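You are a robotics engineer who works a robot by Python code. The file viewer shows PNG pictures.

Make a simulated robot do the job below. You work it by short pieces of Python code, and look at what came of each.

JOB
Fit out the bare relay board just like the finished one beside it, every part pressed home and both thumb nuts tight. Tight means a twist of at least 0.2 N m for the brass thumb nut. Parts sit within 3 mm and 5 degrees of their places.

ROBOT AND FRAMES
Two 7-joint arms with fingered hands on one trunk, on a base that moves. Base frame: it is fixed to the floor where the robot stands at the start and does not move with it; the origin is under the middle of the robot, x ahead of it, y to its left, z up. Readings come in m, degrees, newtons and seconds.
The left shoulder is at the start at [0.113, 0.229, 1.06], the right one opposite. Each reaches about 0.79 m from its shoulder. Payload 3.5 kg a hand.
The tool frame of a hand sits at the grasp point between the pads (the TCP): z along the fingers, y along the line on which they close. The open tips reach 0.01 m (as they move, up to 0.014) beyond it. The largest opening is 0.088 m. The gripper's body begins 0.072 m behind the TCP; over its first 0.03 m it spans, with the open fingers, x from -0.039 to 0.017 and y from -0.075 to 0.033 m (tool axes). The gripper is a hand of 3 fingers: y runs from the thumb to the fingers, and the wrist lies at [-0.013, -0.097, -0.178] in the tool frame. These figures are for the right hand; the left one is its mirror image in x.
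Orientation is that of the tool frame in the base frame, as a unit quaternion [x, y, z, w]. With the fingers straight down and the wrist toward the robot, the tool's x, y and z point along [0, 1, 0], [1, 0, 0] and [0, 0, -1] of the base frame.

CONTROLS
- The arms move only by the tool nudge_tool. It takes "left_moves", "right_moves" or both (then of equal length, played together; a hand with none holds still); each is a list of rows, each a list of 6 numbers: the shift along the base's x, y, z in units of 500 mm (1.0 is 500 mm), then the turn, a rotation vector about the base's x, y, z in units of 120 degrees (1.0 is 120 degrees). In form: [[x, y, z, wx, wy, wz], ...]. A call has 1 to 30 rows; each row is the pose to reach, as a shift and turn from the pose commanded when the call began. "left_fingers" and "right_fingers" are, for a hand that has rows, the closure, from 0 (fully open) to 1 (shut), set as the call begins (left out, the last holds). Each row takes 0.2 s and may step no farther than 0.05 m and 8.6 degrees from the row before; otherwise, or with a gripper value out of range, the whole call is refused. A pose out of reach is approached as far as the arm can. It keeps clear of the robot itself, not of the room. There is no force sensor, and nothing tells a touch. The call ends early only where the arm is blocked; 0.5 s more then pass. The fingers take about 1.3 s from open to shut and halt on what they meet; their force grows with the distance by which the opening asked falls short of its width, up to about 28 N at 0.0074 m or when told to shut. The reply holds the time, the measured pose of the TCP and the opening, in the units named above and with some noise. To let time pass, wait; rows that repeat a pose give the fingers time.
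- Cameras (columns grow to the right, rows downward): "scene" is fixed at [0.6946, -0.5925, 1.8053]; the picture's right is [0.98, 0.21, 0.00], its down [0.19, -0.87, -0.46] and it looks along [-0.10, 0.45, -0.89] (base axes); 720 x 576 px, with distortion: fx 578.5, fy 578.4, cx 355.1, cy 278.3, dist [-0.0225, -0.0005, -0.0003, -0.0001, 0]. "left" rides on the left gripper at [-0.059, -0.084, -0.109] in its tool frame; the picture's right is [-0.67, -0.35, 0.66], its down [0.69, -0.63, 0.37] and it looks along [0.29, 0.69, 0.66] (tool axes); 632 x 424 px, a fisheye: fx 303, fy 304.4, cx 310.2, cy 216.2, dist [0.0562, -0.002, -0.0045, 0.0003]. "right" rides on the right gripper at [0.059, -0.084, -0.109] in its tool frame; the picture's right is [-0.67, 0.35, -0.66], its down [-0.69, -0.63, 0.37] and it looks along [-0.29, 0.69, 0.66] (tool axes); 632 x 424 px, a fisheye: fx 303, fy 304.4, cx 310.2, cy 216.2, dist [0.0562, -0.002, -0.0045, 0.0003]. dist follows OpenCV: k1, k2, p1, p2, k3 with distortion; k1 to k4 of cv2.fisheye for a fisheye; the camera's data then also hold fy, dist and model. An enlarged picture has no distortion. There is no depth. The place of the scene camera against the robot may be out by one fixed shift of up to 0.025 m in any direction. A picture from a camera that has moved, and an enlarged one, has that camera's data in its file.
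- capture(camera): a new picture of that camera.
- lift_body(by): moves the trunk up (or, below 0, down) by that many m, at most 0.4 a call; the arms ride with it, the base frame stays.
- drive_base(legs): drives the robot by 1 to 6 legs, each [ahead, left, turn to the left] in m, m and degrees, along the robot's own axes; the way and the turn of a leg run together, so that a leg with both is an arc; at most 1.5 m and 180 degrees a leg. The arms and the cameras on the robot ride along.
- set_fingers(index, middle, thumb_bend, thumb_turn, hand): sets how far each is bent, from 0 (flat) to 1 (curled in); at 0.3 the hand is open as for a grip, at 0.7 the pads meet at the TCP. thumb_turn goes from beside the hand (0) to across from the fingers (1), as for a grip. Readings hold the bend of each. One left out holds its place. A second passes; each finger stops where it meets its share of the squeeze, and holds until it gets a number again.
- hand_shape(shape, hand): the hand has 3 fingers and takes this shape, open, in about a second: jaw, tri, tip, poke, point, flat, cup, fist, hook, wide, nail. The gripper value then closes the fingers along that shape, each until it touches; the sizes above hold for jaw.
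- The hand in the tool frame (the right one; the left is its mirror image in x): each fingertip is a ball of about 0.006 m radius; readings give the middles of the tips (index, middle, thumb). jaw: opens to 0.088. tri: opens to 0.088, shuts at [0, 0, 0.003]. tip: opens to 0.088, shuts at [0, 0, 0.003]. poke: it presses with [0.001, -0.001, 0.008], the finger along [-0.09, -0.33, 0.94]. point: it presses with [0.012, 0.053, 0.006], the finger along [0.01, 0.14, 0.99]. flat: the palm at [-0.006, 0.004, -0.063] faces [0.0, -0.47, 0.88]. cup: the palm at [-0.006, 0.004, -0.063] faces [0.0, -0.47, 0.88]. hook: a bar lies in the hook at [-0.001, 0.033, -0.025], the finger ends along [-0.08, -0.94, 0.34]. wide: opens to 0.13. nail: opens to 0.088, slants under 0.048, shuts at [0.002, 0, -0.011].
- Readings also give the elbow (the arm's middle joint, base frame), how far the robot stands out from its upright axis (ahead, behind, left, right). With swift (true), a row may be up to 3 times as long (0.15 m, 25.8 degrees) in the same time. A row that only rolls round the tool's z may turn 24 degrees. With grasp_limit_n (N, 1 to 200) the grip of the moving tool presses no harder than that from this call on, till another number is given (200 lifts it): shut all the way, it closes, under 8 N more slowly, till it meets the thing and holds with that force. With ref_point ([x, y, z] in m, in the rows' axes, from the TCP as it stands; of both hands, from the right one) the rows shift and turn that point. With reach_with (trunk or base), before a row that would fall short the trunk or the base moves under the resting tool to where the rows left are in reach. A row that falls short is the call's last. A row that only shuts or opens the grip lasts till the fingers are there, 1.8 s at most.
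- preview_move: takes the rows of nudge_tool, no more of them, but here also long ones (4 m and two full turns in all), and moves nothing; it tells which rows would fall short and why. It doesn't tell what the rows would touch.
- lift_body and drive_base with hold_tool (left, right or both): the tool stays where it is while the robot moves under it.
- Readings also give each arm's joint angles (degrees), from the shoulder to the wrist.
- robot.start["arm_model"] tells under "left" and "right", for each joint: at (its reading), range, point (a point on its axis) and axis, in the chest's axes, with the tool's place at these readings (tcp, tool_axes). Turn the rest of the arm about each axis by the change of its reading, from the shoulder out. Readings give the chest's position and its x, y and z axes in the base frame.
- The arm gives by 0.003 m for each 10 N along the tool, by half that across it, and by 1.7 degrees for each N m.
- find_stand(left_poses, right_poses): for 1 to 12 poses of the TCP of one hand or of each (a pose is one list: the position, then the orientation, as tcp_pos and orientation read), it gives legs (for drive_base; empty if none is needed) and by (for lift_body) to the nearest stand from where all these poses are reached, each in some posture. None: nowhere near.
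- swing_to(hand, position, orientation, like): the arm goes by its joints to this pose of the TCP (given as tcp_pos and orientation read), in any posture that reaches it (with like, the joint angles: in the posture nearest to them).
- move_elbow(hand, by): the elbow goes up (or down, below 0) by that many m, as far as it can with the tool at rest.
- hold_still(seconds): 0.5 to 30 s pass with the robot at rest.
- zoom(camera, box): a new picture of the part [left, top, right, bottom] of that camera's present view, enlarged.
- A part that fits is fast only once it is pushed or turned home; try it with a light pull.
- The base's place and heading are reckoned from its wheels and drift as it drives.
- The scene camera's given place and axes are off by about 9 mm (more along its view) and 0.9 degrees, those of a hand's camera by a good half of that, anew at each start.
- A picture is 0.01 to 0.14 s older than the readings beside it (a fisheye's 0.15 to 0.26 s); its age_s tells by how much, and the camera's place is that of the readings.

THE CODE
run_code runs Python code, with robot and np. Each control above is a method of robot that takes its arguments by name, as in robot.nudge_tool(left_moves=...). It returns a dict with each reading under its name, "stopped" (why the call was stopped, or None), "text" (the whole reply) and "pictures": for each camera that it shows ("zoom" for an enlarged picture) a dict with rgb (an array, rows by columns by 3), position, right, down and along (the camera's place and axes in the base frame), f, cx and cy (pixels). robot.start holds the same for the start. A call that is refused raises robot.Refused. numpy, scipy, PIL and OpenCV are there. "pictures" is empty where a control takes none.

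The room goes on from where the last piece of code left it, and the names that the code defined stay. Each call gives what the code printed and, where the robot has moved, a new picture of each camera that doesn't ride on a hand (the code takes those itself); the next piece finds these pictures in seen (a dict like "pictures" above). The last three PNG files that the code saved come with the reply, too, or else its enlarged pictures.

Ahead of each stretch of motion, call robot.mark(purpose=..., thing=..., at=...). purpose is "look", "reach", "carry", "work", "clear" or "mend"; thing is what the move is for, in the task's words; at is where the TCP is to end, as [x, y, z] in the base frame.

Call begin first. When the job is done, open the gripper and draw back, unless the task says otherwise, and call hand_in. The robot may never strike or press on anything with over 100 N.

Request:
begin()

```text
The code runs in /workdir/runs/start0.
time_s: 0.0
left_tcp_pos: [0.5118, 0.0081, 1.219]
left_orientation: [0.707, 0.707, -0.001, -0.002]
left_grip_width: 0.0876
left_shape: jaw
left_bend: [0.3, 0.3, 0.3, 0.97]
left_fingertips: [[-0.0052, 0.0495, 0.0027], [0.009, 0.05, 0.0029], [0.0002, -0.05, 0.001]]
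left_joint angles: [149.0, 44.8, -76.4, 76.7, 138.7, -121.7, 106.9]
left_elbow: [0.3227, 0.2681, 1.2764]
right_tcp_pos: [0.4063, -0.3848, 1.1217]
right_orientation: [0.707, 0.707, 0.0, -0.002]
right_grip_width: 0.0875
right_shape: jaw
right_bend: [0.3, 0.3, 0.3, 0.97]
right_fingertips: [[0.0052, 0.0486, 0.0021], [-0.0088, 0.0502, 0.0031], [0.0001, -0.0506, 0.0011]]
right_joint angles: [61.6, 143.4, -24.5, 114.2, 151.7, -74.1, 36.4]
right_elbow: [0.0322, -0.4452, 1.2394]
trunk travel left (down, up): [-0.125, 0.33]
robot x, y, heading: [-0.0, -0.0051, -0.0]
stands out: [0.575, 0.238, 0.33, 0.519]
chest position: [0.0582, -0.0004, 1.0386]
chest axes: [[0.9587, 0.0003, -0.2845], [0.0, 1.0, 0.0012], [0.2845, -0.0012, 0.9587]]
at 0 s; pictures: scene
```

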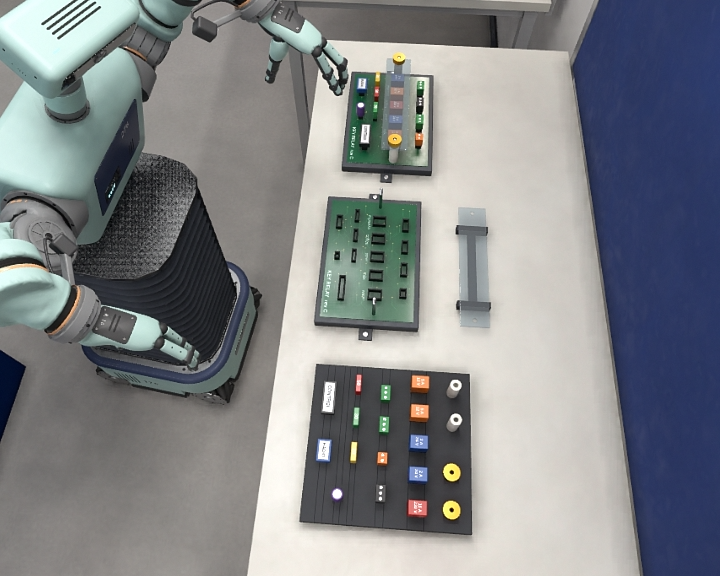

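```python
import json
print(robot.start.keys())
print({k:(v if k!='rgb' else v.shape) for k,v in robot.start['pictures']['scene'].items()})
print(robot.start['arm_model'])
from PIL import Image
def save(p,name):
    Image.fromarray(np.asarray(p['rgb']).astype(np.uint8)).save(name)
Z={}
for n,b in dict(fin=[325,45,460,190],bare=[300,180,500,345],tray=[290,355,490,545]).items():
    r=robot.zoom(camera='scene',box=b)
    Z[n]=r['pictures']['zoom']
    print({k:(v if k!='rgb' else v.shape) for k,v in Z[n].items()})
    save(Z[n],n+'.png')
print(r['text'])
```

```text
dict_keys(['stopped', 'text', 'time_s', 'left_tcp_pos', 'left_orientation', 'left_grip_width', 'left_shape', 'left_bend', 'left_fingertips', 'left_joint angles', 'left_elbow', 'right_tcp_pos', 'right_orientation', 'right_grip_width', 'right_shape', 'right_bend', 'right_fingertips', 'right_joint angles', 'right_elbow', 'trunk travel left (down, up)', 'robot x, y, heading', 'stands out', 'chest position', 'chest axes', 'pictures', 'arm_model'])
{'position': array([ 0.6946, -0.5925,  1.8053]), 'right': array([0.9771, 0.2128, 0.    ]), 'down': array([ 0.1893, -0.8688, -0.4575]), 'along': array([-0.0974,  0.447 , -0.8892]), 'f': 578.5, 'cx': 355.1, 'cy': 278.3, 'fy': 578.4, 'dist': array([-0.0225, -0.0005, -0.0003, -0.0001,  0.    ]), 'model': 'radial', 'age_s': 0.021, 'rgb': (576, 720, 3)}
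{'left': {'at': [149.01, 44.79, -76.37, 76.71, 138.68, -121.71, 106.89], 'range': [[-66.0, 170.0], [-23.0, 147.0], [-147.0, 147.0], [2.0, 144.0], [-164.0, 164.0], [-164.0, 164.0], [-172.0, 172.0]], 'point': [[0.0364, 0.1743, 0.0003], [0.0466, 0.2308, 0.0356], [0.0876, 0.2505, 0.1136], [0.184, 0.2686, 0.3024], [0.2087, 0.1993, 0.3639], [0.2344, 0.0251, 0.4463], [0.2787, 0.025, 0.4137]], 'axis': [[0.0006, -0.9557, -0.2944], [-0.8589, -0.1513, 0.4893], [-0.4536, -0.219, -0.8639], [0.8908, -0.0802, -0.4473], [-0.1322, 0.896, -0.4238], [-0.894, 0.2506, -0.3713], [-0.8054, 0.0009, 0.5927]], 'slides': [False, False, False, False, False, False, False], 'tcp': [0.3781, 0.0122, 0.3037], 'tool_axes': [[-0.0003, 1.0, -0.0018], [0.9581, 0.0008, 0.2865], [0.2865, -0.0017, -0.9581]]}, 'right': {'at': [61.6, 143.44, -24.5, 114.21, 151.7, -74.11, 36.43], 'range': [[-66.0, 170.0], [-23.0, 147.0], [-147.0, 147.0], [2.0, 144.0], [-164.0, 164.0], [-164.0, 164.0], [-172.0, 172.0]], 'point': [[0.0363, -0.1718, 0.0007], [0.0538, -0.2361, 0.0108], [0.0066, -0.2981, 0.0565], [-0.0825, -0.444, 0.1831], [-0.0076, -0.4406, 0.2429], [0.1625, -0.3937, 0.3245], [0.2068, -0.3938, 0.2919]], 'axis': [[-0.0013, -0.955, 0.2966], [-0.473, -0.2608, -0.8416], [-0.5221, -0.6865, 0.5061], [-0.4497, 0.7258, 0.5206], [0.8751, 0.2412, 0.4196], [0.7071, -0.6972, 0.1182], [0.8052, -0.0013, -0.593]], 'slides': [False, False, False, False, False, False, False], 'tcp': [0.3062, -0.3813, 0.1818], 'tool_axes': [[0.0009, 1.0, -0.001], [0.9582, -0.0006, 0.2862], [0.2862, -0.0012, -0.9582]]}}
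{'position': array([ 0.6946, -0.5925,  1.8053]), 'right': array([0.9771, 0.2128, 0.    ]), 'down': array([ 0.1893, -0.8688, -0.4575]), 'along': array([-0.0974,  0.447 , -0.8892]), 'f': 2293.9, 'cx': 210.8, 'cy': 929.0, 'age_s': 0.021, 'rgb': (579, 720, 3)}
{'position': array([ 0.6946, -0.5925,  1.8053]), 'right': array([0.9771, 0.2128, 0.    ]), 'down': array([ 0.1893, -0.8688, -0.4575]), 'along': array([-0.0974,  0.447 , -0.8892]), 'f': 2025.0, 'cx': 202.2, 'cy': 344.6, 'age_s': 0.021, 'rgb': (579, 720, 3)}
{'position': array([ 0.6946, -0.5925,  1.8053]), 'right': array([0.9771, 0.2128, 0.    ]), 'down': array([ 0.1893, -0.8688, -0.4575]), 'along': array([-0.0974,  0.447 , -0.8892]), 'f': 1745.4, 'cx': 253.8, 'cy': -231.6, 'age_s': 0.021, 'rgb': (579, 720, 3)}
3.02 times; it has an f, cx and cy of its own
at 0 s; pictures: fin.png, bare.png, tray.png
```

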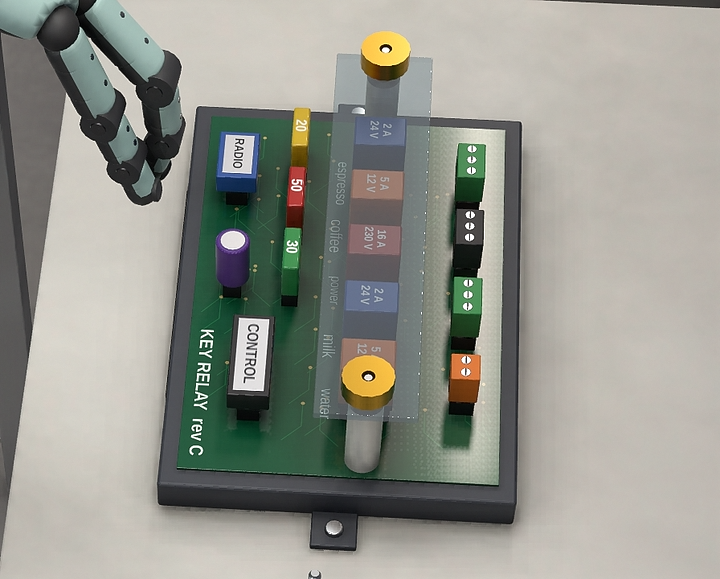

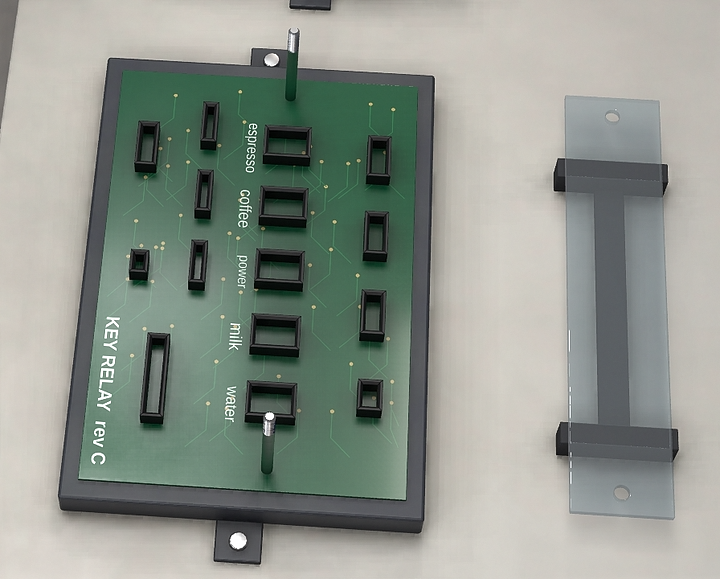

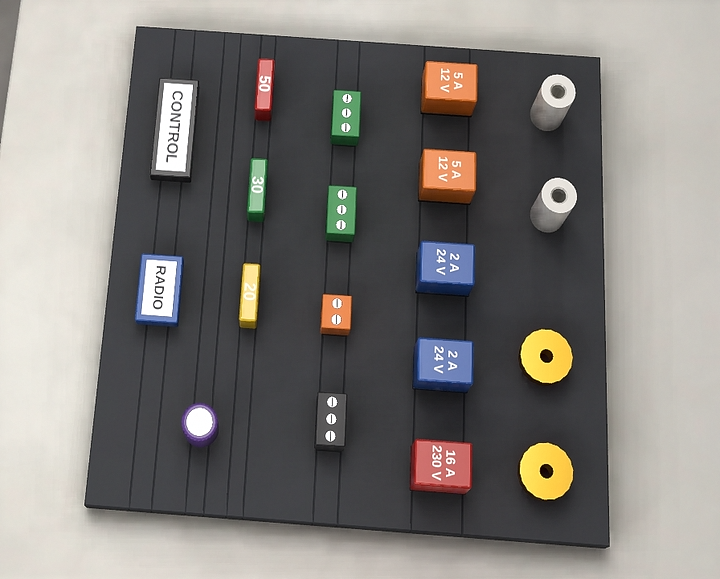

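```python
for c in ['left','right']:
    r=robot.capture(camera=c)
    p=r['pictures'][c]; Z[c+'0']=p
    print({k:(v if k!='rgb' else v.shape) for k,v in p.items()})
    save(p,c+'0.png')
r=robot.zoom(camera='scene',box=[335,45,445,135]);Z['fin_a']=r['pictures']['zoom'];save(Z['fin_a'],'a.png')
```

```text
{'position': array([ 0.4267, -0.0477,  1.3283]), 'right': array([-0.3487, -0.67  , -0.6553]), 'down': array([-0.6301,  0.6851, -0.3653]), 'along': array([ 0.6938,  0.2856, -0.6611]), 'f': 303.0, 'cx': 310.2, 'cy': 216.2, 'fy': 304.4, 'dist': array([ 0.0562, -0.002 , -0.0045,  0.0003]), 'model': 'fisheye', 'age_s': 0.175, 'rgb': (424, 632, 3)}
{'position': array([ 0.3232, -0.3263,  1.2313]), 'right': array([ 0.3499, -0.6698,  0.6549]), 'down': array([-0.6287, -0.6862, -0.3659]), 'along': array([ 0.6945, -0.2837, -0.6612]), 'f': 303.0, 'cx': 310.2, 'cy': 216.2, 'fy': 304.4, 'dist': array([ 0.0562, -0.002 , -0.0045,  0.0003]), 'model': 'fisheye', 'age_s': 0.232, 'rgb': (424, 632, 3)}
at 0 s; pictures: left0.png, right0.png, a.png
```

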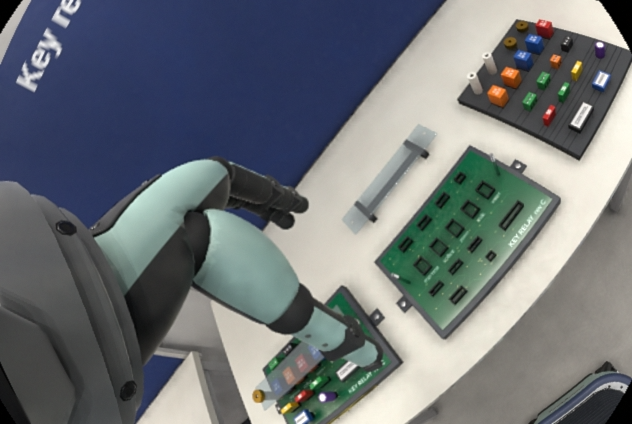

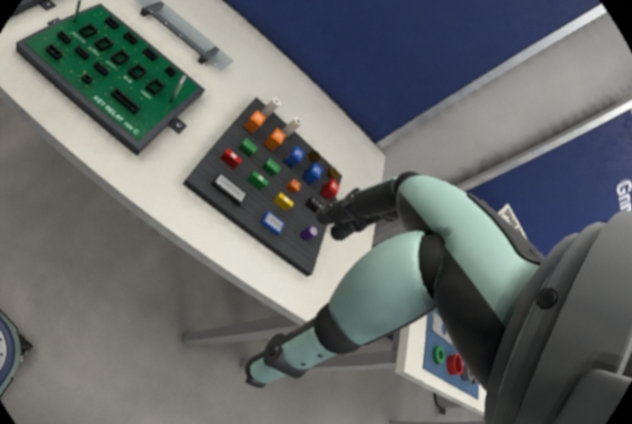

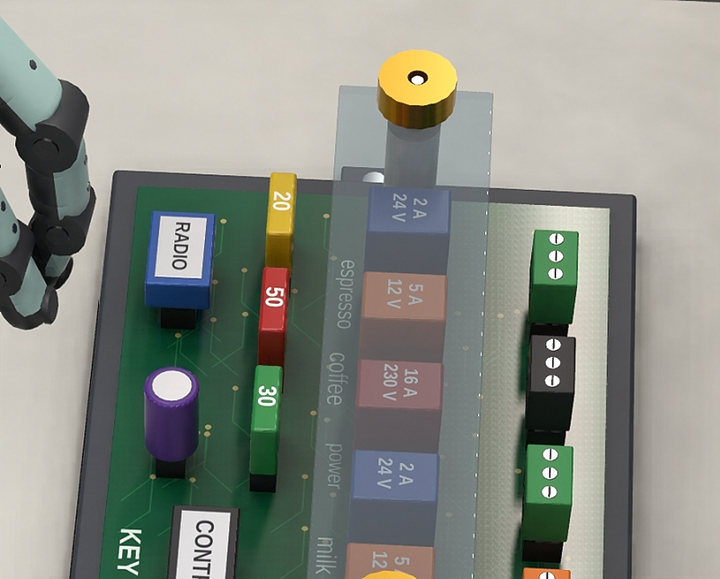

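```python
def zm(cam,box,name):
    r=robot.zoom(camera=cam,box=box);p=r['pictures']['zoom'];Z[name]=p;save(p,name+'.png');print(name,p['rgb'].shape,p['f'],p['cx'],p['cy']);return p
zm('scene',[335,100,445,190],'fin_b')
zm('scene',[315,180,435,276],'bare_a')
zm('scene',[310,250,430,346],'bare_b')
```

```text
fin_b (579, 720, 3) 3701.5 135.9 1143.5
bare_a (579, 720, 3) 3467.7 240.3 590.8
bare_b (579, 720, 3) 3470.1 270.4 171.0
at 0 s; pictures: fin_b.png, bare_a.png, bare_b.png
```

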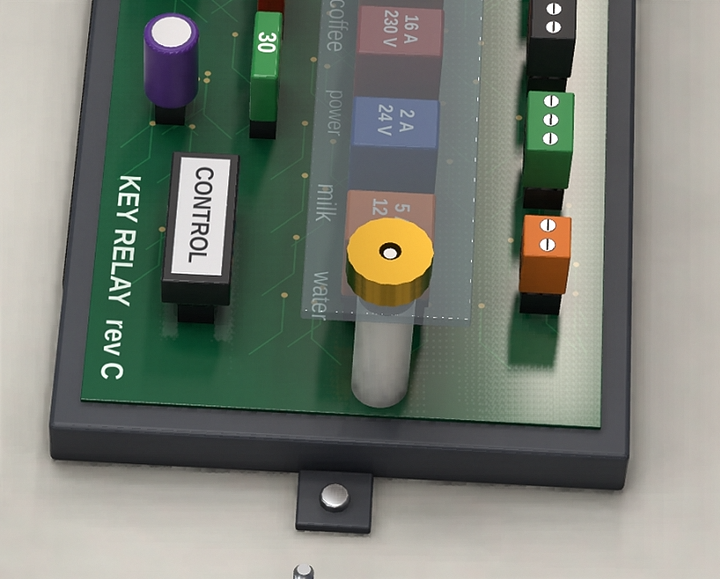

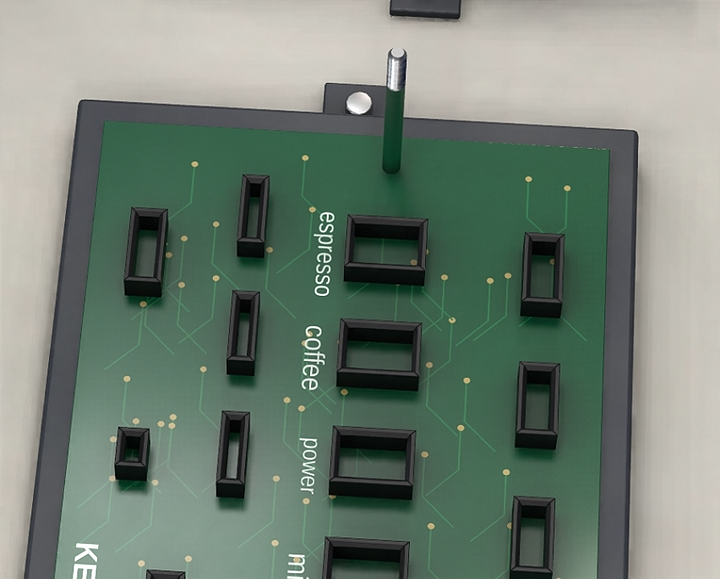

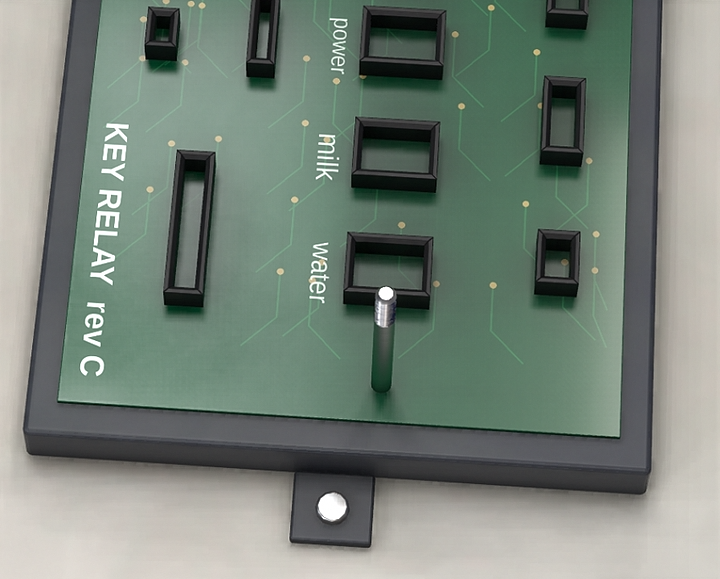

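```python
zm('right',[175,85,355,280],'r_tray')
zm('right',[10,0,220,160],'r_bare')
zm('left',[240,280,410,424],'l_fin')
```

```text
r_tray (632, 632, 3) 892.5 469.2 431.2
r_bare (632, 632, 3) 323.6 693.7 693.7
l_fin (632, 632, 3) 949.4 257.7 -172.4
at 0 s; pictures: r_tray.png, r_bare.png, l_fin.png
```

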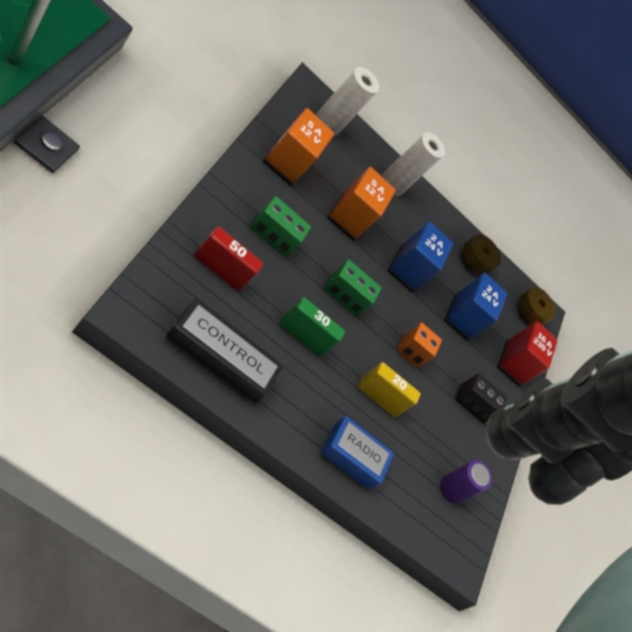

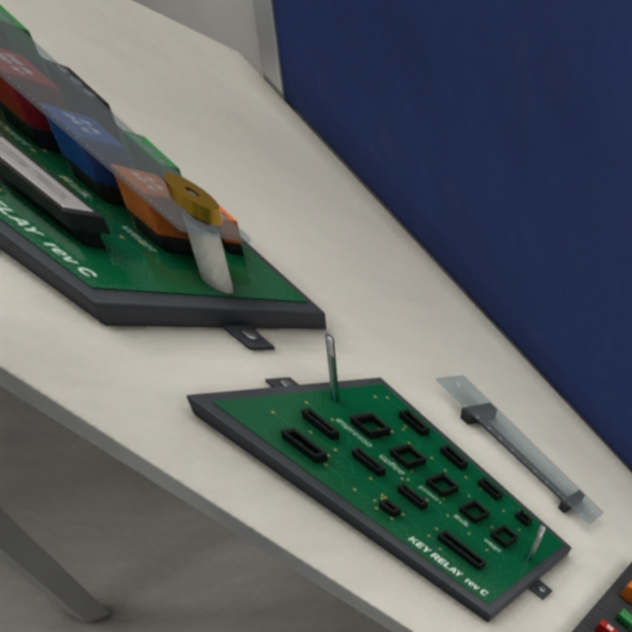

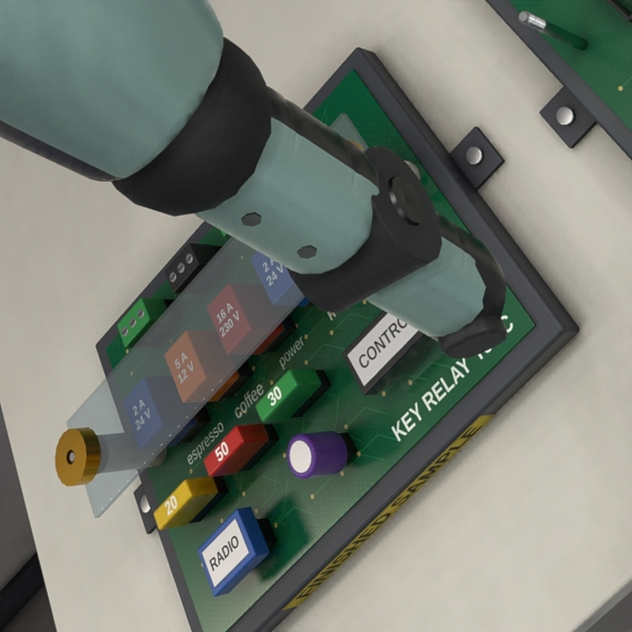

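```python
zm('left',[255,320,325,390],'l_fin2')
zm('left',[370,140,570,340],'l_bare')
zm('left',[455,5,632,165],'l_tray')
```

```text
l_fin2 (632, 632, 3) 2234.7 482.6 -787.9
l_bare (632, 632, 3) 656.4 -131.2 241.6
l_tray (632, 632, 3) 321.9 -58.6 690.2
at 0 s; pictures: l_fin2.png, l_bare.png, l_tray.png
```

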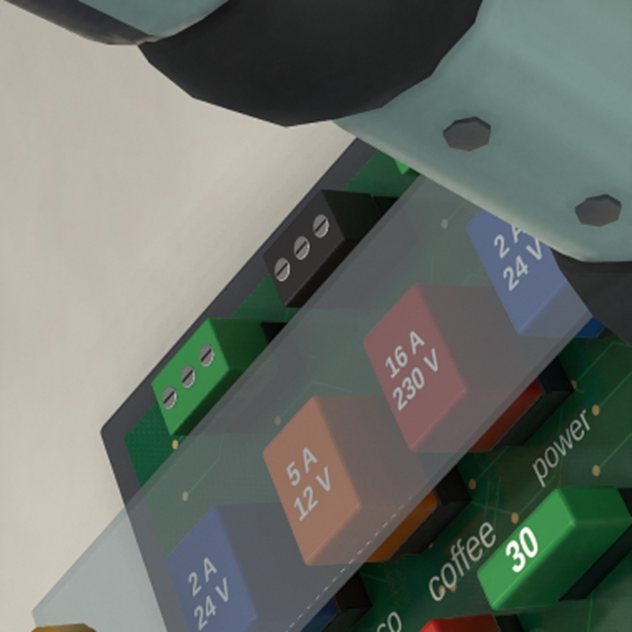

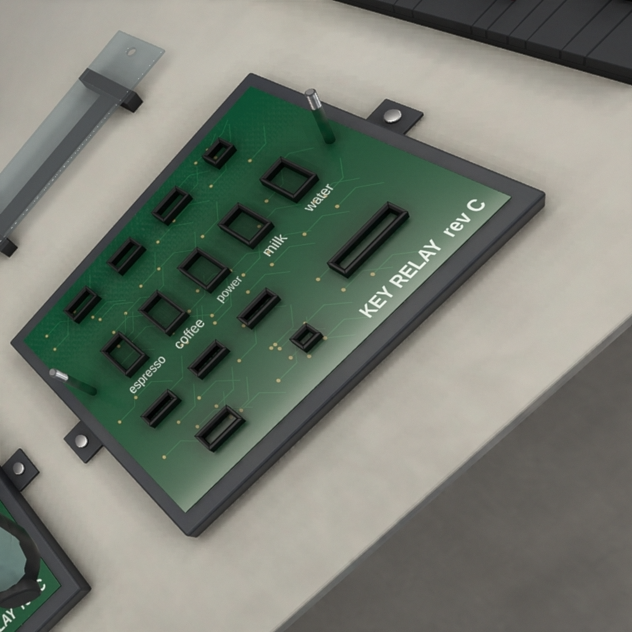

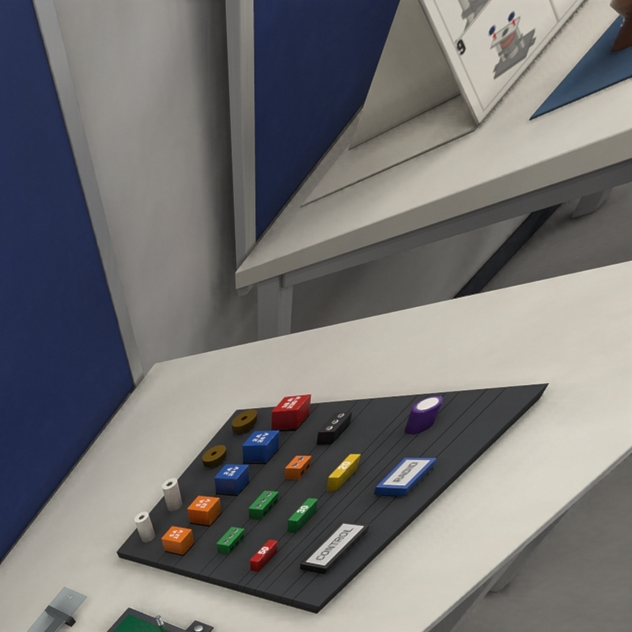

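```python
zm('left',[262,332,302,372],'l_fin3')
zm('right',[235,130,305,200],'r_tray2')
zm('scene',[400,70,440,160],'fin_t')
```

```text
l_fin3 (632, 632, 3) 2357.6 552.8 -807.6
r_tray2 (632, 632, 3) 2357.6 640.3 726.1
fin_t (579, 720, 3) 3694.6 -55.5 1334.8
at 0 s; pictures: l_fin3.png, r_tray2.png, fin_t.png
```

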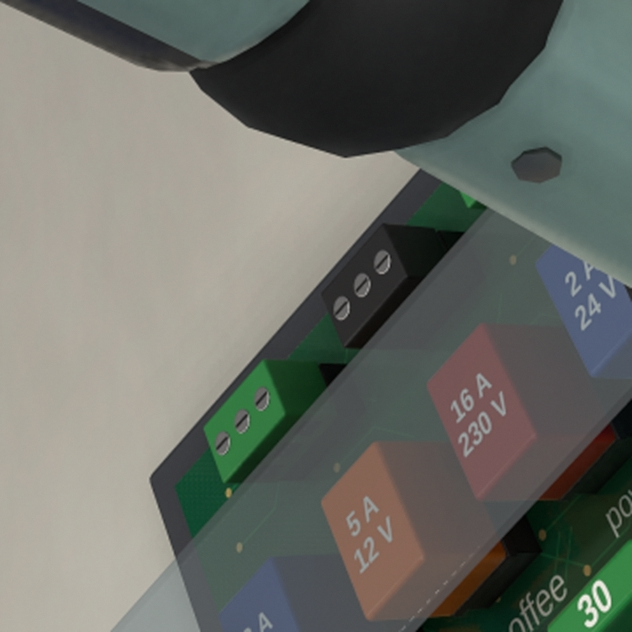

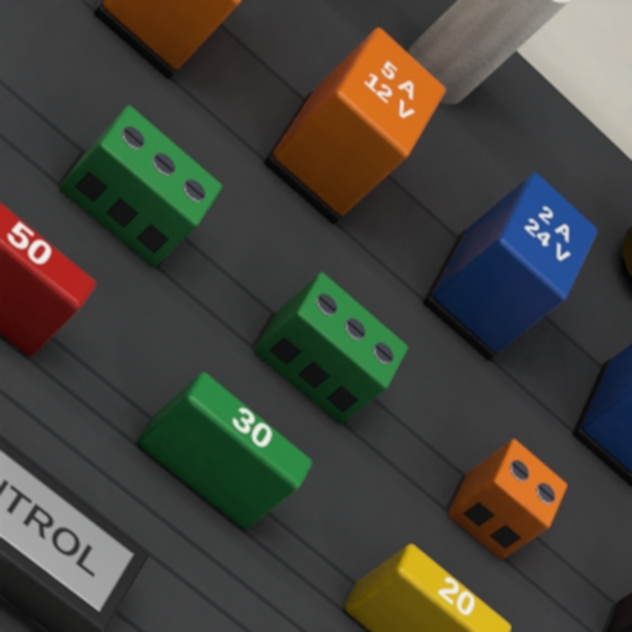

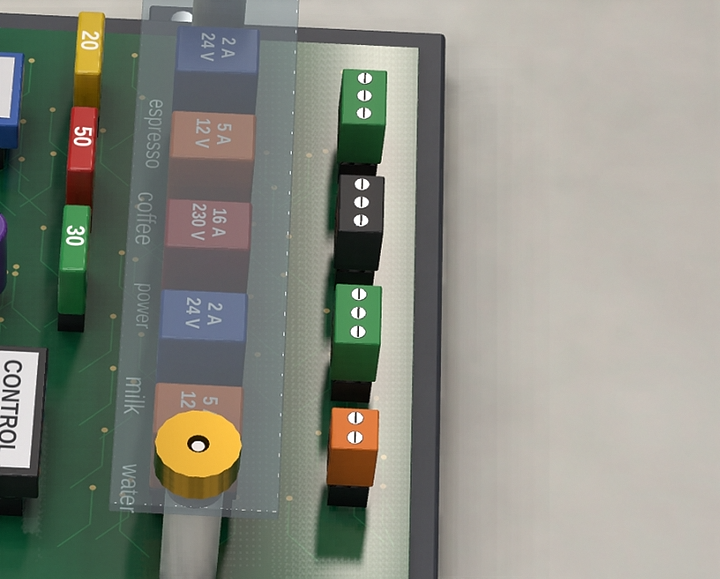

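```python
import cv2
def crop(p,box,s=4,stretch=False,name='c.png',grid=None):
    im=np.asarray(p['rgb'] if isinstance(p,dict) else p)
    x0,y0,x1,y1=box
    c=im[y0:y1,x0:x1].astype(np.float32)
    if stretch:
        lo,hi=stretch
        c=np.clip((c-lo)/(hi-lo)*255,0,255)
    c=cv2.resize(c,None,fx=s,fy=s,interpolation=cv2.INTER_CUBIC)
    c=np.clip(c,0,255).astype(np.uint8)
    Image.fromarray(c).save(name)
    return c
acc=[]
for i in range(6):
    acc.append(robot.zoom(camera='left',box=[262,332,302,372])['pictures']['zoom']['rgb'].astype(np.float32))
m=np.mean(acc,0)
crop(m,(190,210,480,520),3,(50,130),'c.png');
```

```text
at 0 s; pictures: c.png
```

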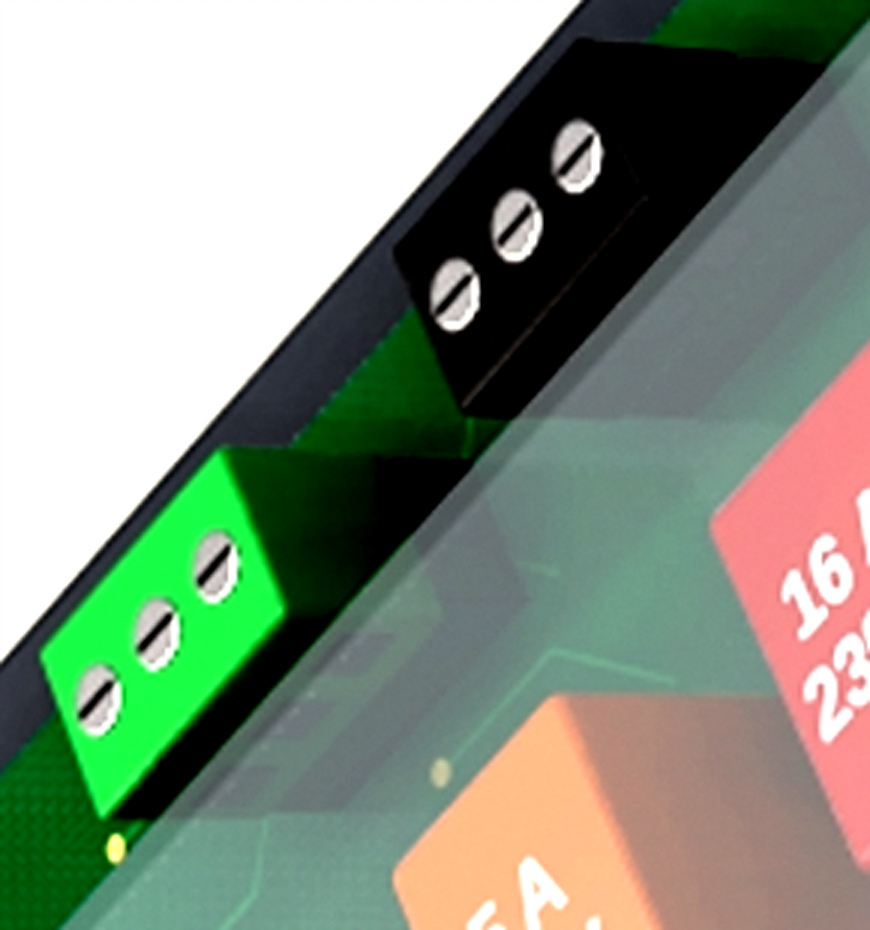

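```python
import time
def ray(p,uv):
    u,v=uv
    x=(u-p['cx'])/p['f']; y=(v-p['cy'])/p.get('fy',p['f'])
    if 'dist' in p:
        K=np.eye(3)
        if p['model']=='fisheye':
            q=cv2.fisheye.undistortPoints(np.array([[[x,y]]],float),K,np.array(p['dist'],float))
        else:
            q=cv2.undistortPoints(np.array([[[x,y]]],float),K,np.array(p['dist'],float))
        x,y=q[0,0]
    d=x*np.array(p['right'])+y*np.array(p['down'])+np.array(p['along'])
    return np.array(p['position']),d/np.linalg.norm(d)
def tri(obs):
    A=np.zeros((3,3));b=np.zeros(3);rs=[]
    for p,uv in obs:
        o,d=ray(p,uv);M=np.eye(3)-np.outer(d,d);A+=M;b+=M@o;rs.append((o,M))
    X=np.linalg.solve(A,b)
    return X,[round(1000*np.linalg.norm(M@(X-o)),1) for o,M in rs]
np.set_printoptions(precision=4,suppress=True,linewidth=160)
print('screw -y',tri([(Z['bare_b'],(332,507)),(Z['l_bare'],(393,115)),(Z['r_tray'],(52,141))]))
print('screw +y',tri([(Z['bare_a'],(358,102)),(Z['l_bare'],(81,441))]))
print('stud -y top',tri([(Z['bare_b'],(386,294)),(Z['l_bare'],(310,93)),(Z['r_bare'],(543,524))]))
print('stud +y top',tri([(Z['bare_a'],(397,53)),(Z['l_bare'],(53,373)),(Z['r_bare'],(329,336))]))
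print('cap',tri([(Z['tray'],(200,421)),(Z['l_tray'],(429,405)),(Z['r_tray'],(478,474))]))
print('spacer1',tri([(Z['tray'],(558,91)),(Z['l_tray'],(142,518)),(Z['r_tray'],(366,80))]))
print('nut1',tri([(Z['tray'],(546,356)),(Z['l_tray'],(214,454)),(Z['r_tray'],(483,252))]))
print('tray corner',tri([(Z['tray'],(136,27)),(Z['l_tray'],(321,603)),(Z['r_tray'],(78,321))]))
print('pcb corner',tri([(Z['bare_b'],(58,402)),(Z['l_bare'],(511,197)),(Z['r_bare'],(489,599))]))
```

```text
screw -y (array([ 0.6419, -0.2149,  0.8621]), [np.float64(11.8), np.float64(12.0), np.float64(1.9)])
screw +y (array([0.5981, 0.0708, 0.8735]), [np.float64(11.7), np.float64(11.7)])
stud -y top (array([ 0.6481, -0.1782,  0.9376]), [np.float64(12.2), np.float64(12.1), np.float64(1.8)])
stud +y top (array([0.6156, 0.0408, 0.9399]), [np.float64(10.8), np.float64(12.9), np.float64(4.9)])
cap (array([ 0.6547, -0.4879,  0.8957]), [np.float64(10.4), np.float64(9.2), np.float64(1.4)])
spacer1 (array([ 0.8015, -0.2901,  0.9156]), [np.float64(10.3), np.float64(11.3), np.float64(2.5)])
nut1 (array([ 0.8177, -0.4188,  0.8859]), [np.float64(10.4), np.float64(11.3), np.float64(1.1)])
tray corner (array([ 0.5718, -0.2893,  0.8698]), [np.float64(11.3), np.float64(11.5), np.float64(1.2)])
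pcb corner (array([ 0.5589, -0.2031,  0.8771]), [np.float64(14.0), np.float64(11.2), np.float64(3.9)])
at 0 s; pictures: none, as the robot has not moved
```

```python
rs=[robot.capture(camera='right') for i in range(8)]
print(rs[0]['text'])
print(rs[0].keys())
for r in rs: 
    p=r['pictures']['right'];print(r.get('right_tcp_pos'),r.get('right_orientation'),p['position'],p['along'])
zm('scene',[140,305,230,385],'s_rtips')
zm('scene',[255,30,365,110],'s_ltips')
```

```text
taken
dict_keys(['stopped', 'text', 'taken', 'pictures'])
None None [ 0.3232 -0.3263  1.2313] [ 0.6945 -0.2837 -0.6612]
None None [ 0.3232 -0.3263  1.2313] [ 0.6945 -0.2837 -0.6612]
None None [ 0.3232 -0.3263  1.2313] [ 0.6945 -0.2837 -0.6612]
None None [ 0.3232 -0.3263  1.2313] [ 0.6945 -0.2837 -0.6612]
None None [ 0.3232 -0.3263  1.2313] [ 0.6945 -0.2837 -0.6612]
None None [ 0.3232 -0.3263  1.2313] [ 0.6945 -0.2837 -0.6612]
None None [ 0.3232 -0.3263  1.2313] [ 0.6945 -0.2837 -0.6612]
None None [ 0.3232 -0.3263  1.2313] [ 0.6945 -0.2837 -0.6612]
s_rtips (579, 720, 3) 4160.7 1587.0 -192.3
s_ltips (579, 720, 3) 3767.5 654.9 1650.4
at 0 s; pictures: s_rtips.png, s_ltips.png
```

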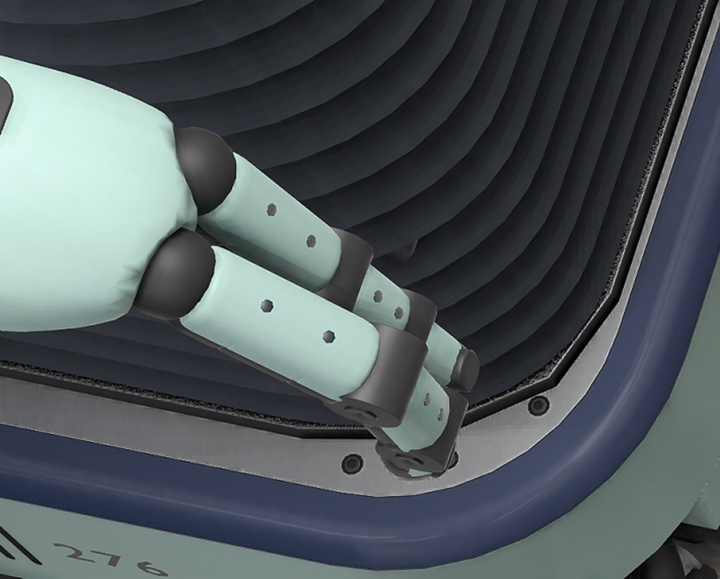

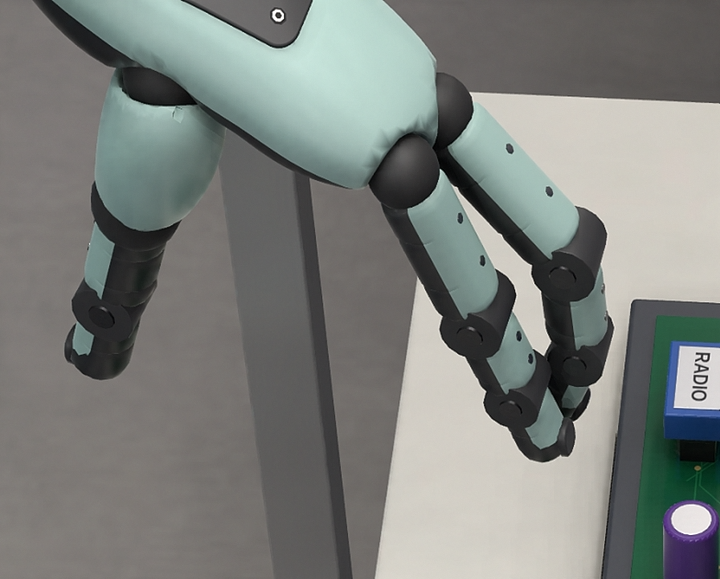

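```python
from scipy.spatial.transform import Rotation as Ro
from scipy.optimize import least_squares
CAL={'scene':np.zeros(6),'left':np.zeros(6),'right':np.zeros(6)}
def nomR(p):
    R=np.array([p['right'],p['down'],p['along']],float).T
    U,_,Vt=np.linalg.svd(R);return U@Vt
def pose(p,cal=None):
    c=(CAL[p['cam']] if cal is None else cal)
    R=nomR(p)
    return R@Ro.from_rotvec(c[3:]).as_matrix(), np.array(p['position'])+R@c[:3]
def proj(p,X,cal=None):
    R,t=pose(p,cal);X=np.atleast_2d(np.array(X,float));q=(X-t)@R
    x=q[:,0]/q[:,2];y=q[:,1]/q[:,2]
    if 'dist' in p:
        d=p['dist']
        if p['model']=='fisheye':
            r=np.hypot(q[:,0],q[:,1]);th=np.arctan2(r,q[:,2]);td=th*(1+d[0]*th**2+d[1]*th**4+d[2]*th**6+d[3]*th**8)
            x=td*q[:,0]/np.maximum(r,1e-12);y=td*q[:,1]/np.maximum(r,1e-12)
        else:
            r2=x*x+y*y;k=1+d[0]*r2+d[1]*r2*r2+d[4]*r2**3
            x,y=x*k+2*d[2]*x*y+d[3]*(r2+2*x*x),y*k+d[2]*(r2+2*y*y)+2*d[3]*x*y
    return np.stack([x*p['f']+p['cx'],y*p.get('fy',p['f'])+p['cy']],1)
def camdir(p,uv):
    u,v=uv
    x=(u-p['cx'])/p['f']; y=(v-p['cy'])/p.get('fy',p['f'])
    if 'dist' in p:
        fn=cv2.fisheye.undistortPoints if p['model']=='fisheye' else cv2.undistortPoints
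        x,y=fn(np.array([[[x,y]]],float),np.eye(3),np.array(p['dist'],float))[0,0]
    d=np.array([x,y,1.]);return d/np.linalg.norm(d)
def ray(p,uv):
    R,t=pose(p);return t,R@camdir(p,uv)
def onz(p,uv,z):
    o,d=ray(p,uv);return o+d*(z-o[2])/d[2]
for k,p in Z.items():
    p['cam']='left' if k.startswith('l_') or k=='left0' else 'right' if k.startswith('r_') or k=='right0' else 'scene'
def cap(cam):
    p=robot.capture(camera=cam)['pictures'][cam];p['cam']=cam;return p
def zoom(cam,box):
    p=robot.zoom(camera=cam,box=[float(b) for b in box])['pictures']['zoom'];p['cam']=cam;return p
def zm(cam,box,name):
    p=zoom(cam,box);Z[name]=p;save(p,name+'.png');return p
def tips(r,h):
    R=Ro.from_quat(r[h+'_orientation']).as_matrix()
    return np.array(r[h+'_tcp_pos'])+np.array(r[h+'_fingertips'])@R.T
def draw(p,X,name=None,rad=None,col=(255,0,0),im=None):
    im=np.ascontiguousarray(np.asarray(p['rgb']).astype(np.uint8)).copy() if im is None else im
    R,t=pose(p)
    for x,uv in zip(np.atleast_2d(X),proj(p,X)):
        r=3 if rad is None else rad*p['f']/((x-t)@R[:,2])
        cv2.circle(im,(int(uv[0]*16),int(uv[1]*16)),int(r*16),col,1,cv2.LINE_AA,4)
    if name: Image.fromarray(im).save(name)
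    return im
S0=robot.start
p=zm('right',[235,180,365,400],'r_tips');draw(p,tips(S0,'right'),'a.png',0.006)
p=zm('left',[260,175,400,385],'l_tips');draw(p,tips(S0,'left'),'b.png',0.006)
draw(Z['s_ltips'],tips(S0,'left'),'c.png',0.006);
print(proj(Z['r_tips'],tips(S0,'right')),proj(Z['l_tips'],tips(S0,'left')),proj(Z['s_ltips'],tips(S0,'left')),proj(Z['s_rtips'],tips(S0,'right')))
```

```text
[[383.6068  71.8078]
 [421.2919 110.2276]
 [193.8782 513.5032]] [[220.2322  73.6248]
 [178.5748 116.7042]
 [417.1752 528.3834]] [[638.3568 369.8093]
 [654.8251 323.439 ]
 [193.5552 272.4143]] [[507.9402 284.2233]
 [491.5881 362.3249]
 [-37.9883 195.6639]]
at 0 s; pictures: l_tips.png, b.png, c.png
```

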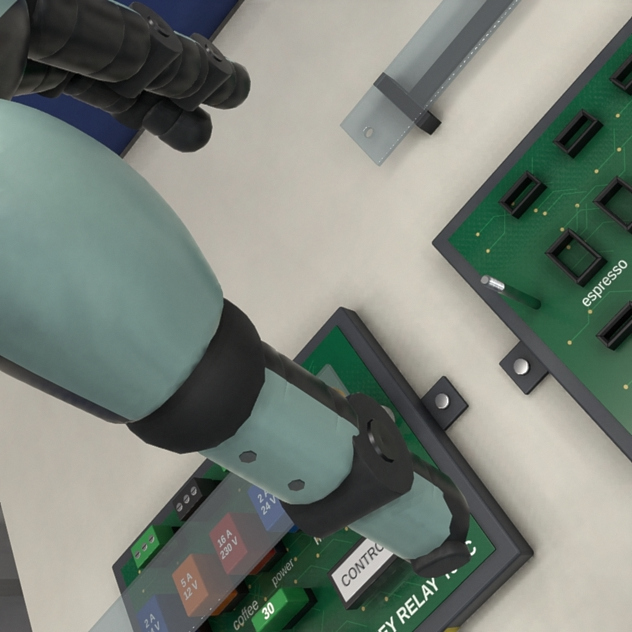

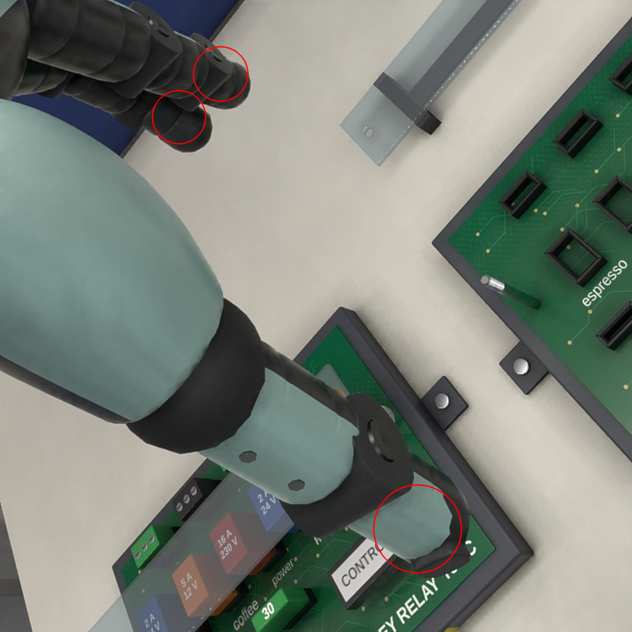

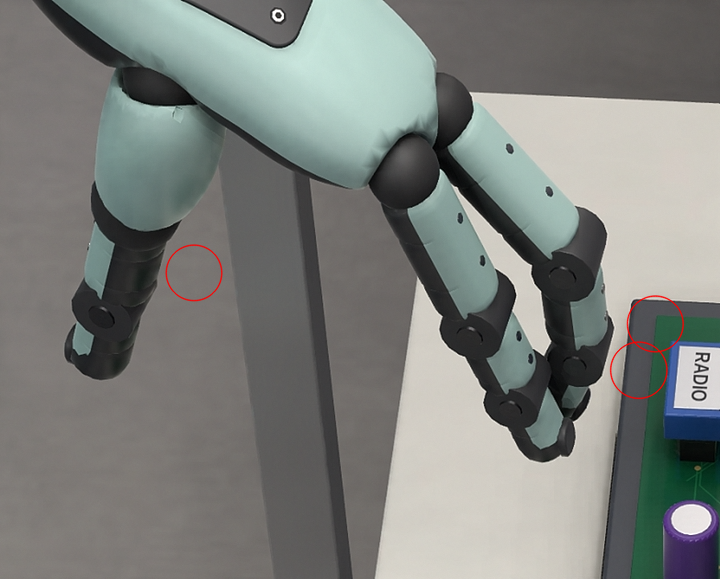

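```python
draw(Z['r_tips'],tips(S0,'right'),'a.png',0.006)
zm('right',[60,20,200,150],'r_bare2');
zm('left',[500,40,610,150],'l_tray2');
```

```text
at 0 s; pictures: a.png, r_bare2.png, l_tray2.png
```

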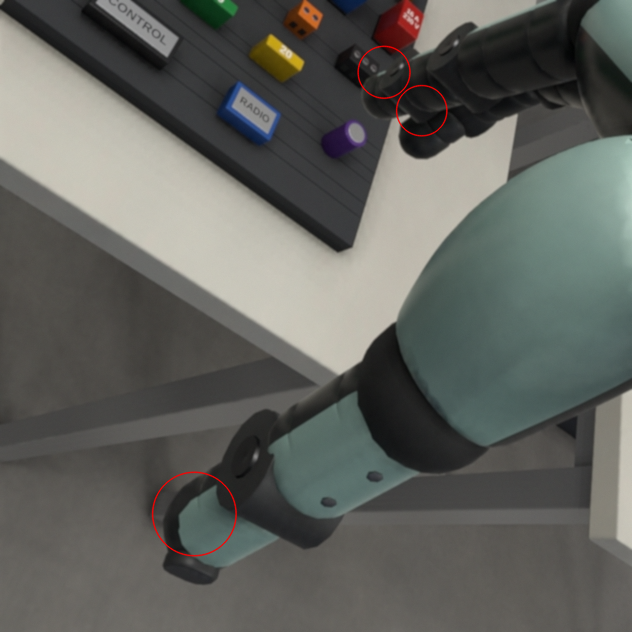

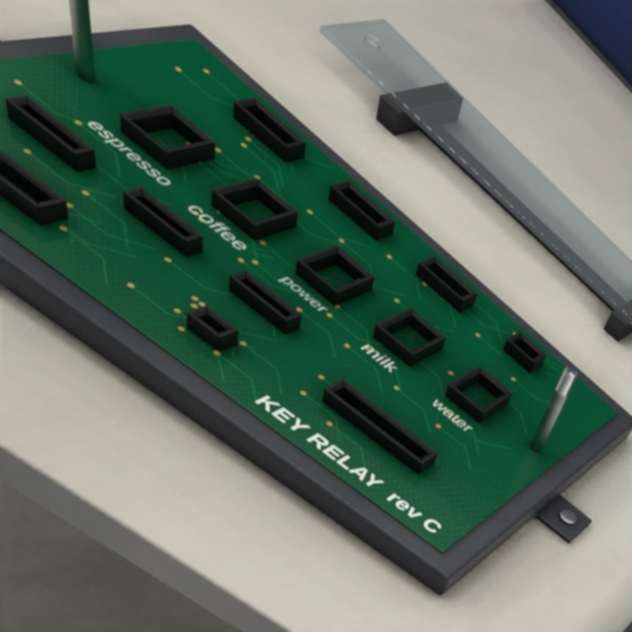

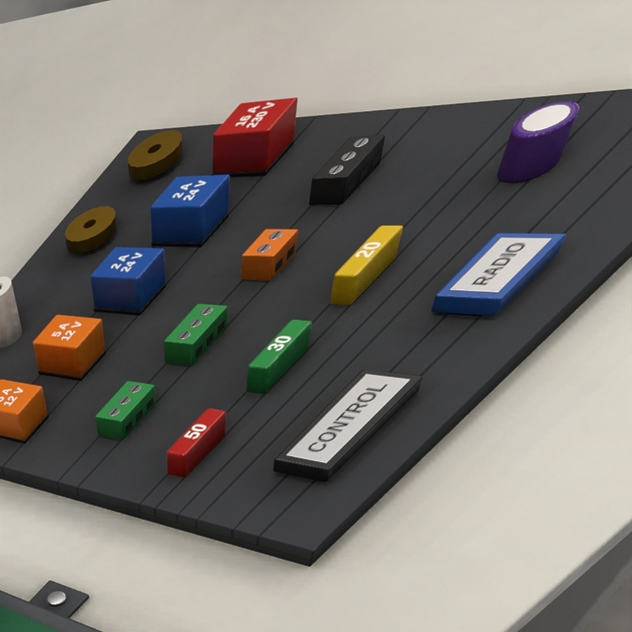

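```python
OBS={}   # name -> list of (pic, uv, sigma_px)
def ob(name,*a,s=1.5):
    for k,uv in zip(a[::2],a[1::2]):
        OBS.setdefault(name,[]).append((Z[k] if isinstance(k,str) else k,np.array(uv,float),s))
ob('screwA','bare_b',(332,507),'l_bare',(393,115),'r_tray',(52,141),'r_bare2',(568,516),'l_tray2',(57,597))
ob('screwB','bare_a',(358,102),'l_bare',(81,441),'l_tips',(521,366))
ob('screwC','fin_b',(334,496),'l_fin',(474,154),'l_tips',(443,400))
ob('studA','bare_b',(386,294),'l_bare',(310,93),'r_bare2',(570,370))
ob('studB','bare_a',(397,53),'l_bare',(53,373),'r_bare',(329,336),'l_tips',(486,280))
ob('cap','tray',(200,421),'l_tray2',(547,117),'r_tray',(478,474))
ob('sp1','tray',(558,91),'l_tray',(142,518),'r_tray',(366,80))
ob('sp2','tray',(558,195),'l_tray',(169,484),'r_tray',(433,145))
ob('nut1','tray',(546,356),'l_tray2',(90,223),'r_tray',(483,252))
ob('nut2','tray',(546,471),'l_tray2',(154,149),'r_tray',(541,300))
ob('g1','tray',(346,113),'l_tray2',(126,401),'r_tray2',(164,163))
ob('g2','tray',(342,209),'l_tray2',(197,324),'r_tray2',(355,328))
ob('pcb00','bare_b',(58,402),'l_bare',(511,197),'r_bare2',(445,552))
ob('pcb10','bare_b',(620,437),'l_bare',(251,86),'r_bare2',(616,410))
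ob('pcb01','bare_a',(105,122),'l_bare',(186,512))
ob('pcb11','bare_a',(610,150),'l_bare',(25,341),'r_bare2',(190,39),'l_tips',(448,242))
ob('fnutB','fin_a',(417,78),'l_fin',(71,457))
ob('fcap','fin_a',(173,385),'l_fin',(302,455))
ob('fg','fin_t',(364,96),'l_fin3',(242,421))
ob('fk','fin_t',(361,203),'l_fin3',(362,286))
FIX=[] # (pic, uv, X, sigma_m)
tl=tips(S0,'left');tr=tips(S0,'right')
FIX+=[(Z['s_ltips'],(103,353),tl[2],.0015),(Z['s_ltips'],(543,437),tl[0],.0015),(Z['s_ltips'],(564,393),tl[1],.002)]
FIX+=[(Z['s_rtips'],(440,365),tr[0],.002),(Z['s_rtips'],(415,447),tr[1],.002)]
FIX+=[(Z['l_tips'],(224,84),tl[0],.001),(Z['l_tips'],(186,127),tl[1],.001),(Z['l_tips'],(428,533),tl[2],.0015)]
FIX+=[(Z['r_tips'],(388,95),tr[0],.001),(Z['r_tips'],(425,133),tr[1],.001),(Z['r_tips'],(201,534),tr[2],.0015)]
LEVEL=[['pcb00','pcb10','pcb01','pcb11'],['screwA','screwB','screwC'],['studA','studB'],['sp1','sp2'],['nut1','nut2'],['g1','g2'],['fg','fk']]
PT={}
def BA(verbose=True):
    names=list(OBS);cams=['scene','left','right']
    for n in names:
        if n not in PT: PT[n]=tri([(p,uv) for p,uv,s in OBS[n]])[0]
    x0=np.concatenate([CAL[c] for c in cams]+[PT[n] for n in names])
    pre=[(names.index(n),cams.index(p['cam']),nomR(p),np.array(p['position']),camdir(p,uv),s/p['f']) for n in names for p,uv,s in OBS[n]]
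    pf=[(cams.index(p['cam']),nomR(p),np.array(p['position']),camdir(p,uv),X,s) for p,uv,X,s in FIX]
    def f(x):
        c=x[:18].reshape(3,6);P=x[18:].reshape(-1,3);dR=[Ro.from_rotvec(k[3:]).as_matrix() for k in c];res=[]
        for i,ci,R,t,d,s in pre:
            q=(P[i]-t-R@c[ci,:3])@R@dR[ci];res.append((q/np.linalg.norm(q)-d)/(s+0.0003))
        for ci,R,t,d,X,s in pf:
            q=(X-t-R@c[ci,:3])@R@dR[ci];res.append((q-d*np.linalg.norm(q))/s)
        for L in LEVEL:
            z=np.array([P[names.index(n),2] for n in L]);res.append((z-z.mean())/0.0002)
        res+= [c[0,:3]/.015,c[0,3:]/np.radians(.6),c[1,:3]/.003,c[1,3:]/np.radians(.35),c[2,:3]/.003,c[2,3:]/np.radians(.35)]
        return np.concatenate(res)
    s=least_squares(f,x0,loss='soft_l1',x_scale=0.001)
    for i,c in enumerate(cams): CAL[c]=s.x[6*i:6*i+6].copy()
    for i,n in enumerate(names): PT[n]=s.x[18+3*i:21+3*i].copy()
    if verbose:
        for c in cams: print(c,CAL[c][:3]*1000,np.degrees(CAL[c][3:]))
        for n in names: print(n,PT[n],[float(np.round(np.linalg.norm(proj(p,PT[n])[0]-uv),1)) for p,uv,s in OBS[n]])
        print([float(np.round(np.linalg.norm(proj(p,X)[0]-uv),1)) for p,uv,X,s in FIX])
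BA()
```

```text
scene [ 10.9358 -17.2859  -8.2816] [-0.3342  0.4724  0.5429]
left [-1.3071 -2.414  -3.7816] [-0.1122  0.073   0.3837]
right [-0.6458 -5.0698 -4.1737] [ 0.1422 -0.1098  0.4716]
screwA [ 0.6483 -0.2082  0.8642] [0.1, 0.4, 0.5, 0.3, 0.7]
screwB [0.61   0.0836 0.8642] [0.4, 0.2, 0.5]
screwC [0.6235 0.1359 0.8642] [0.4, 0.7, 0.4]
studA [ 0.6551 -0.1718  0.9393] [0.2, 0.8, 1.2]
studB [0.6258 0.0518 0.9394] [0.8, 0.2, 1.0, 0.7]
cap [ 0.6587 -0.4822  0.8983] [0.6, 3.0, 1.0]
sp1 [ 0.8099 -0.2855  0.9177] [0.8, 1.4, 0.8]
sp2 [ 0.817  -0.3402  0.9177] [0.7, 0.8, 0.8]
nut1 [ 0.8245 -0.415   0.8878] [0.7, 1.3, 2.2]
nut2 [ 0.8323 -0.4692  0.8878] [1.2, 0.7, 2.7]
g1 [ 0.7021 -0.3121  0.8917] [0.2, 1.3, 0.5]
g2 [ 0.7089 -0.3637  0.8917] [0.7, 1.6, 0.4]
pcb00 [ 0.5639 -0.1969  0.877 ] [1.5, 2.2, 1.7]
pcb10 [ 0.7276 -0.1744  0.877 ] [0.2, 1.4, 2.2]
pcb01 [0.5316 0.0503 0.877 ] [0.5, 0.7]
pcb11 [0.6943 0.0729 0.877 ] [2.7, 1.9, 2.9, 1.1]
fnutB [0.6011 0.3944 0.9404] [0.0, 0.0]
fcap [0.5434 0.2711 0.9128] [0.7, 0.7]
fg [0.6564 0.3613 0.9045] [0.1, 0.1]
fk [0.6625 0.3141 0.9045] [0.3, 0.1]
[8.5, 3.3, 2.6, 12.4, 5.9, 1.5, 1.6, 6.8, 1.1, 1.3, 7.9]
at 0 s; pictures: none, as the robot has not moved
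```

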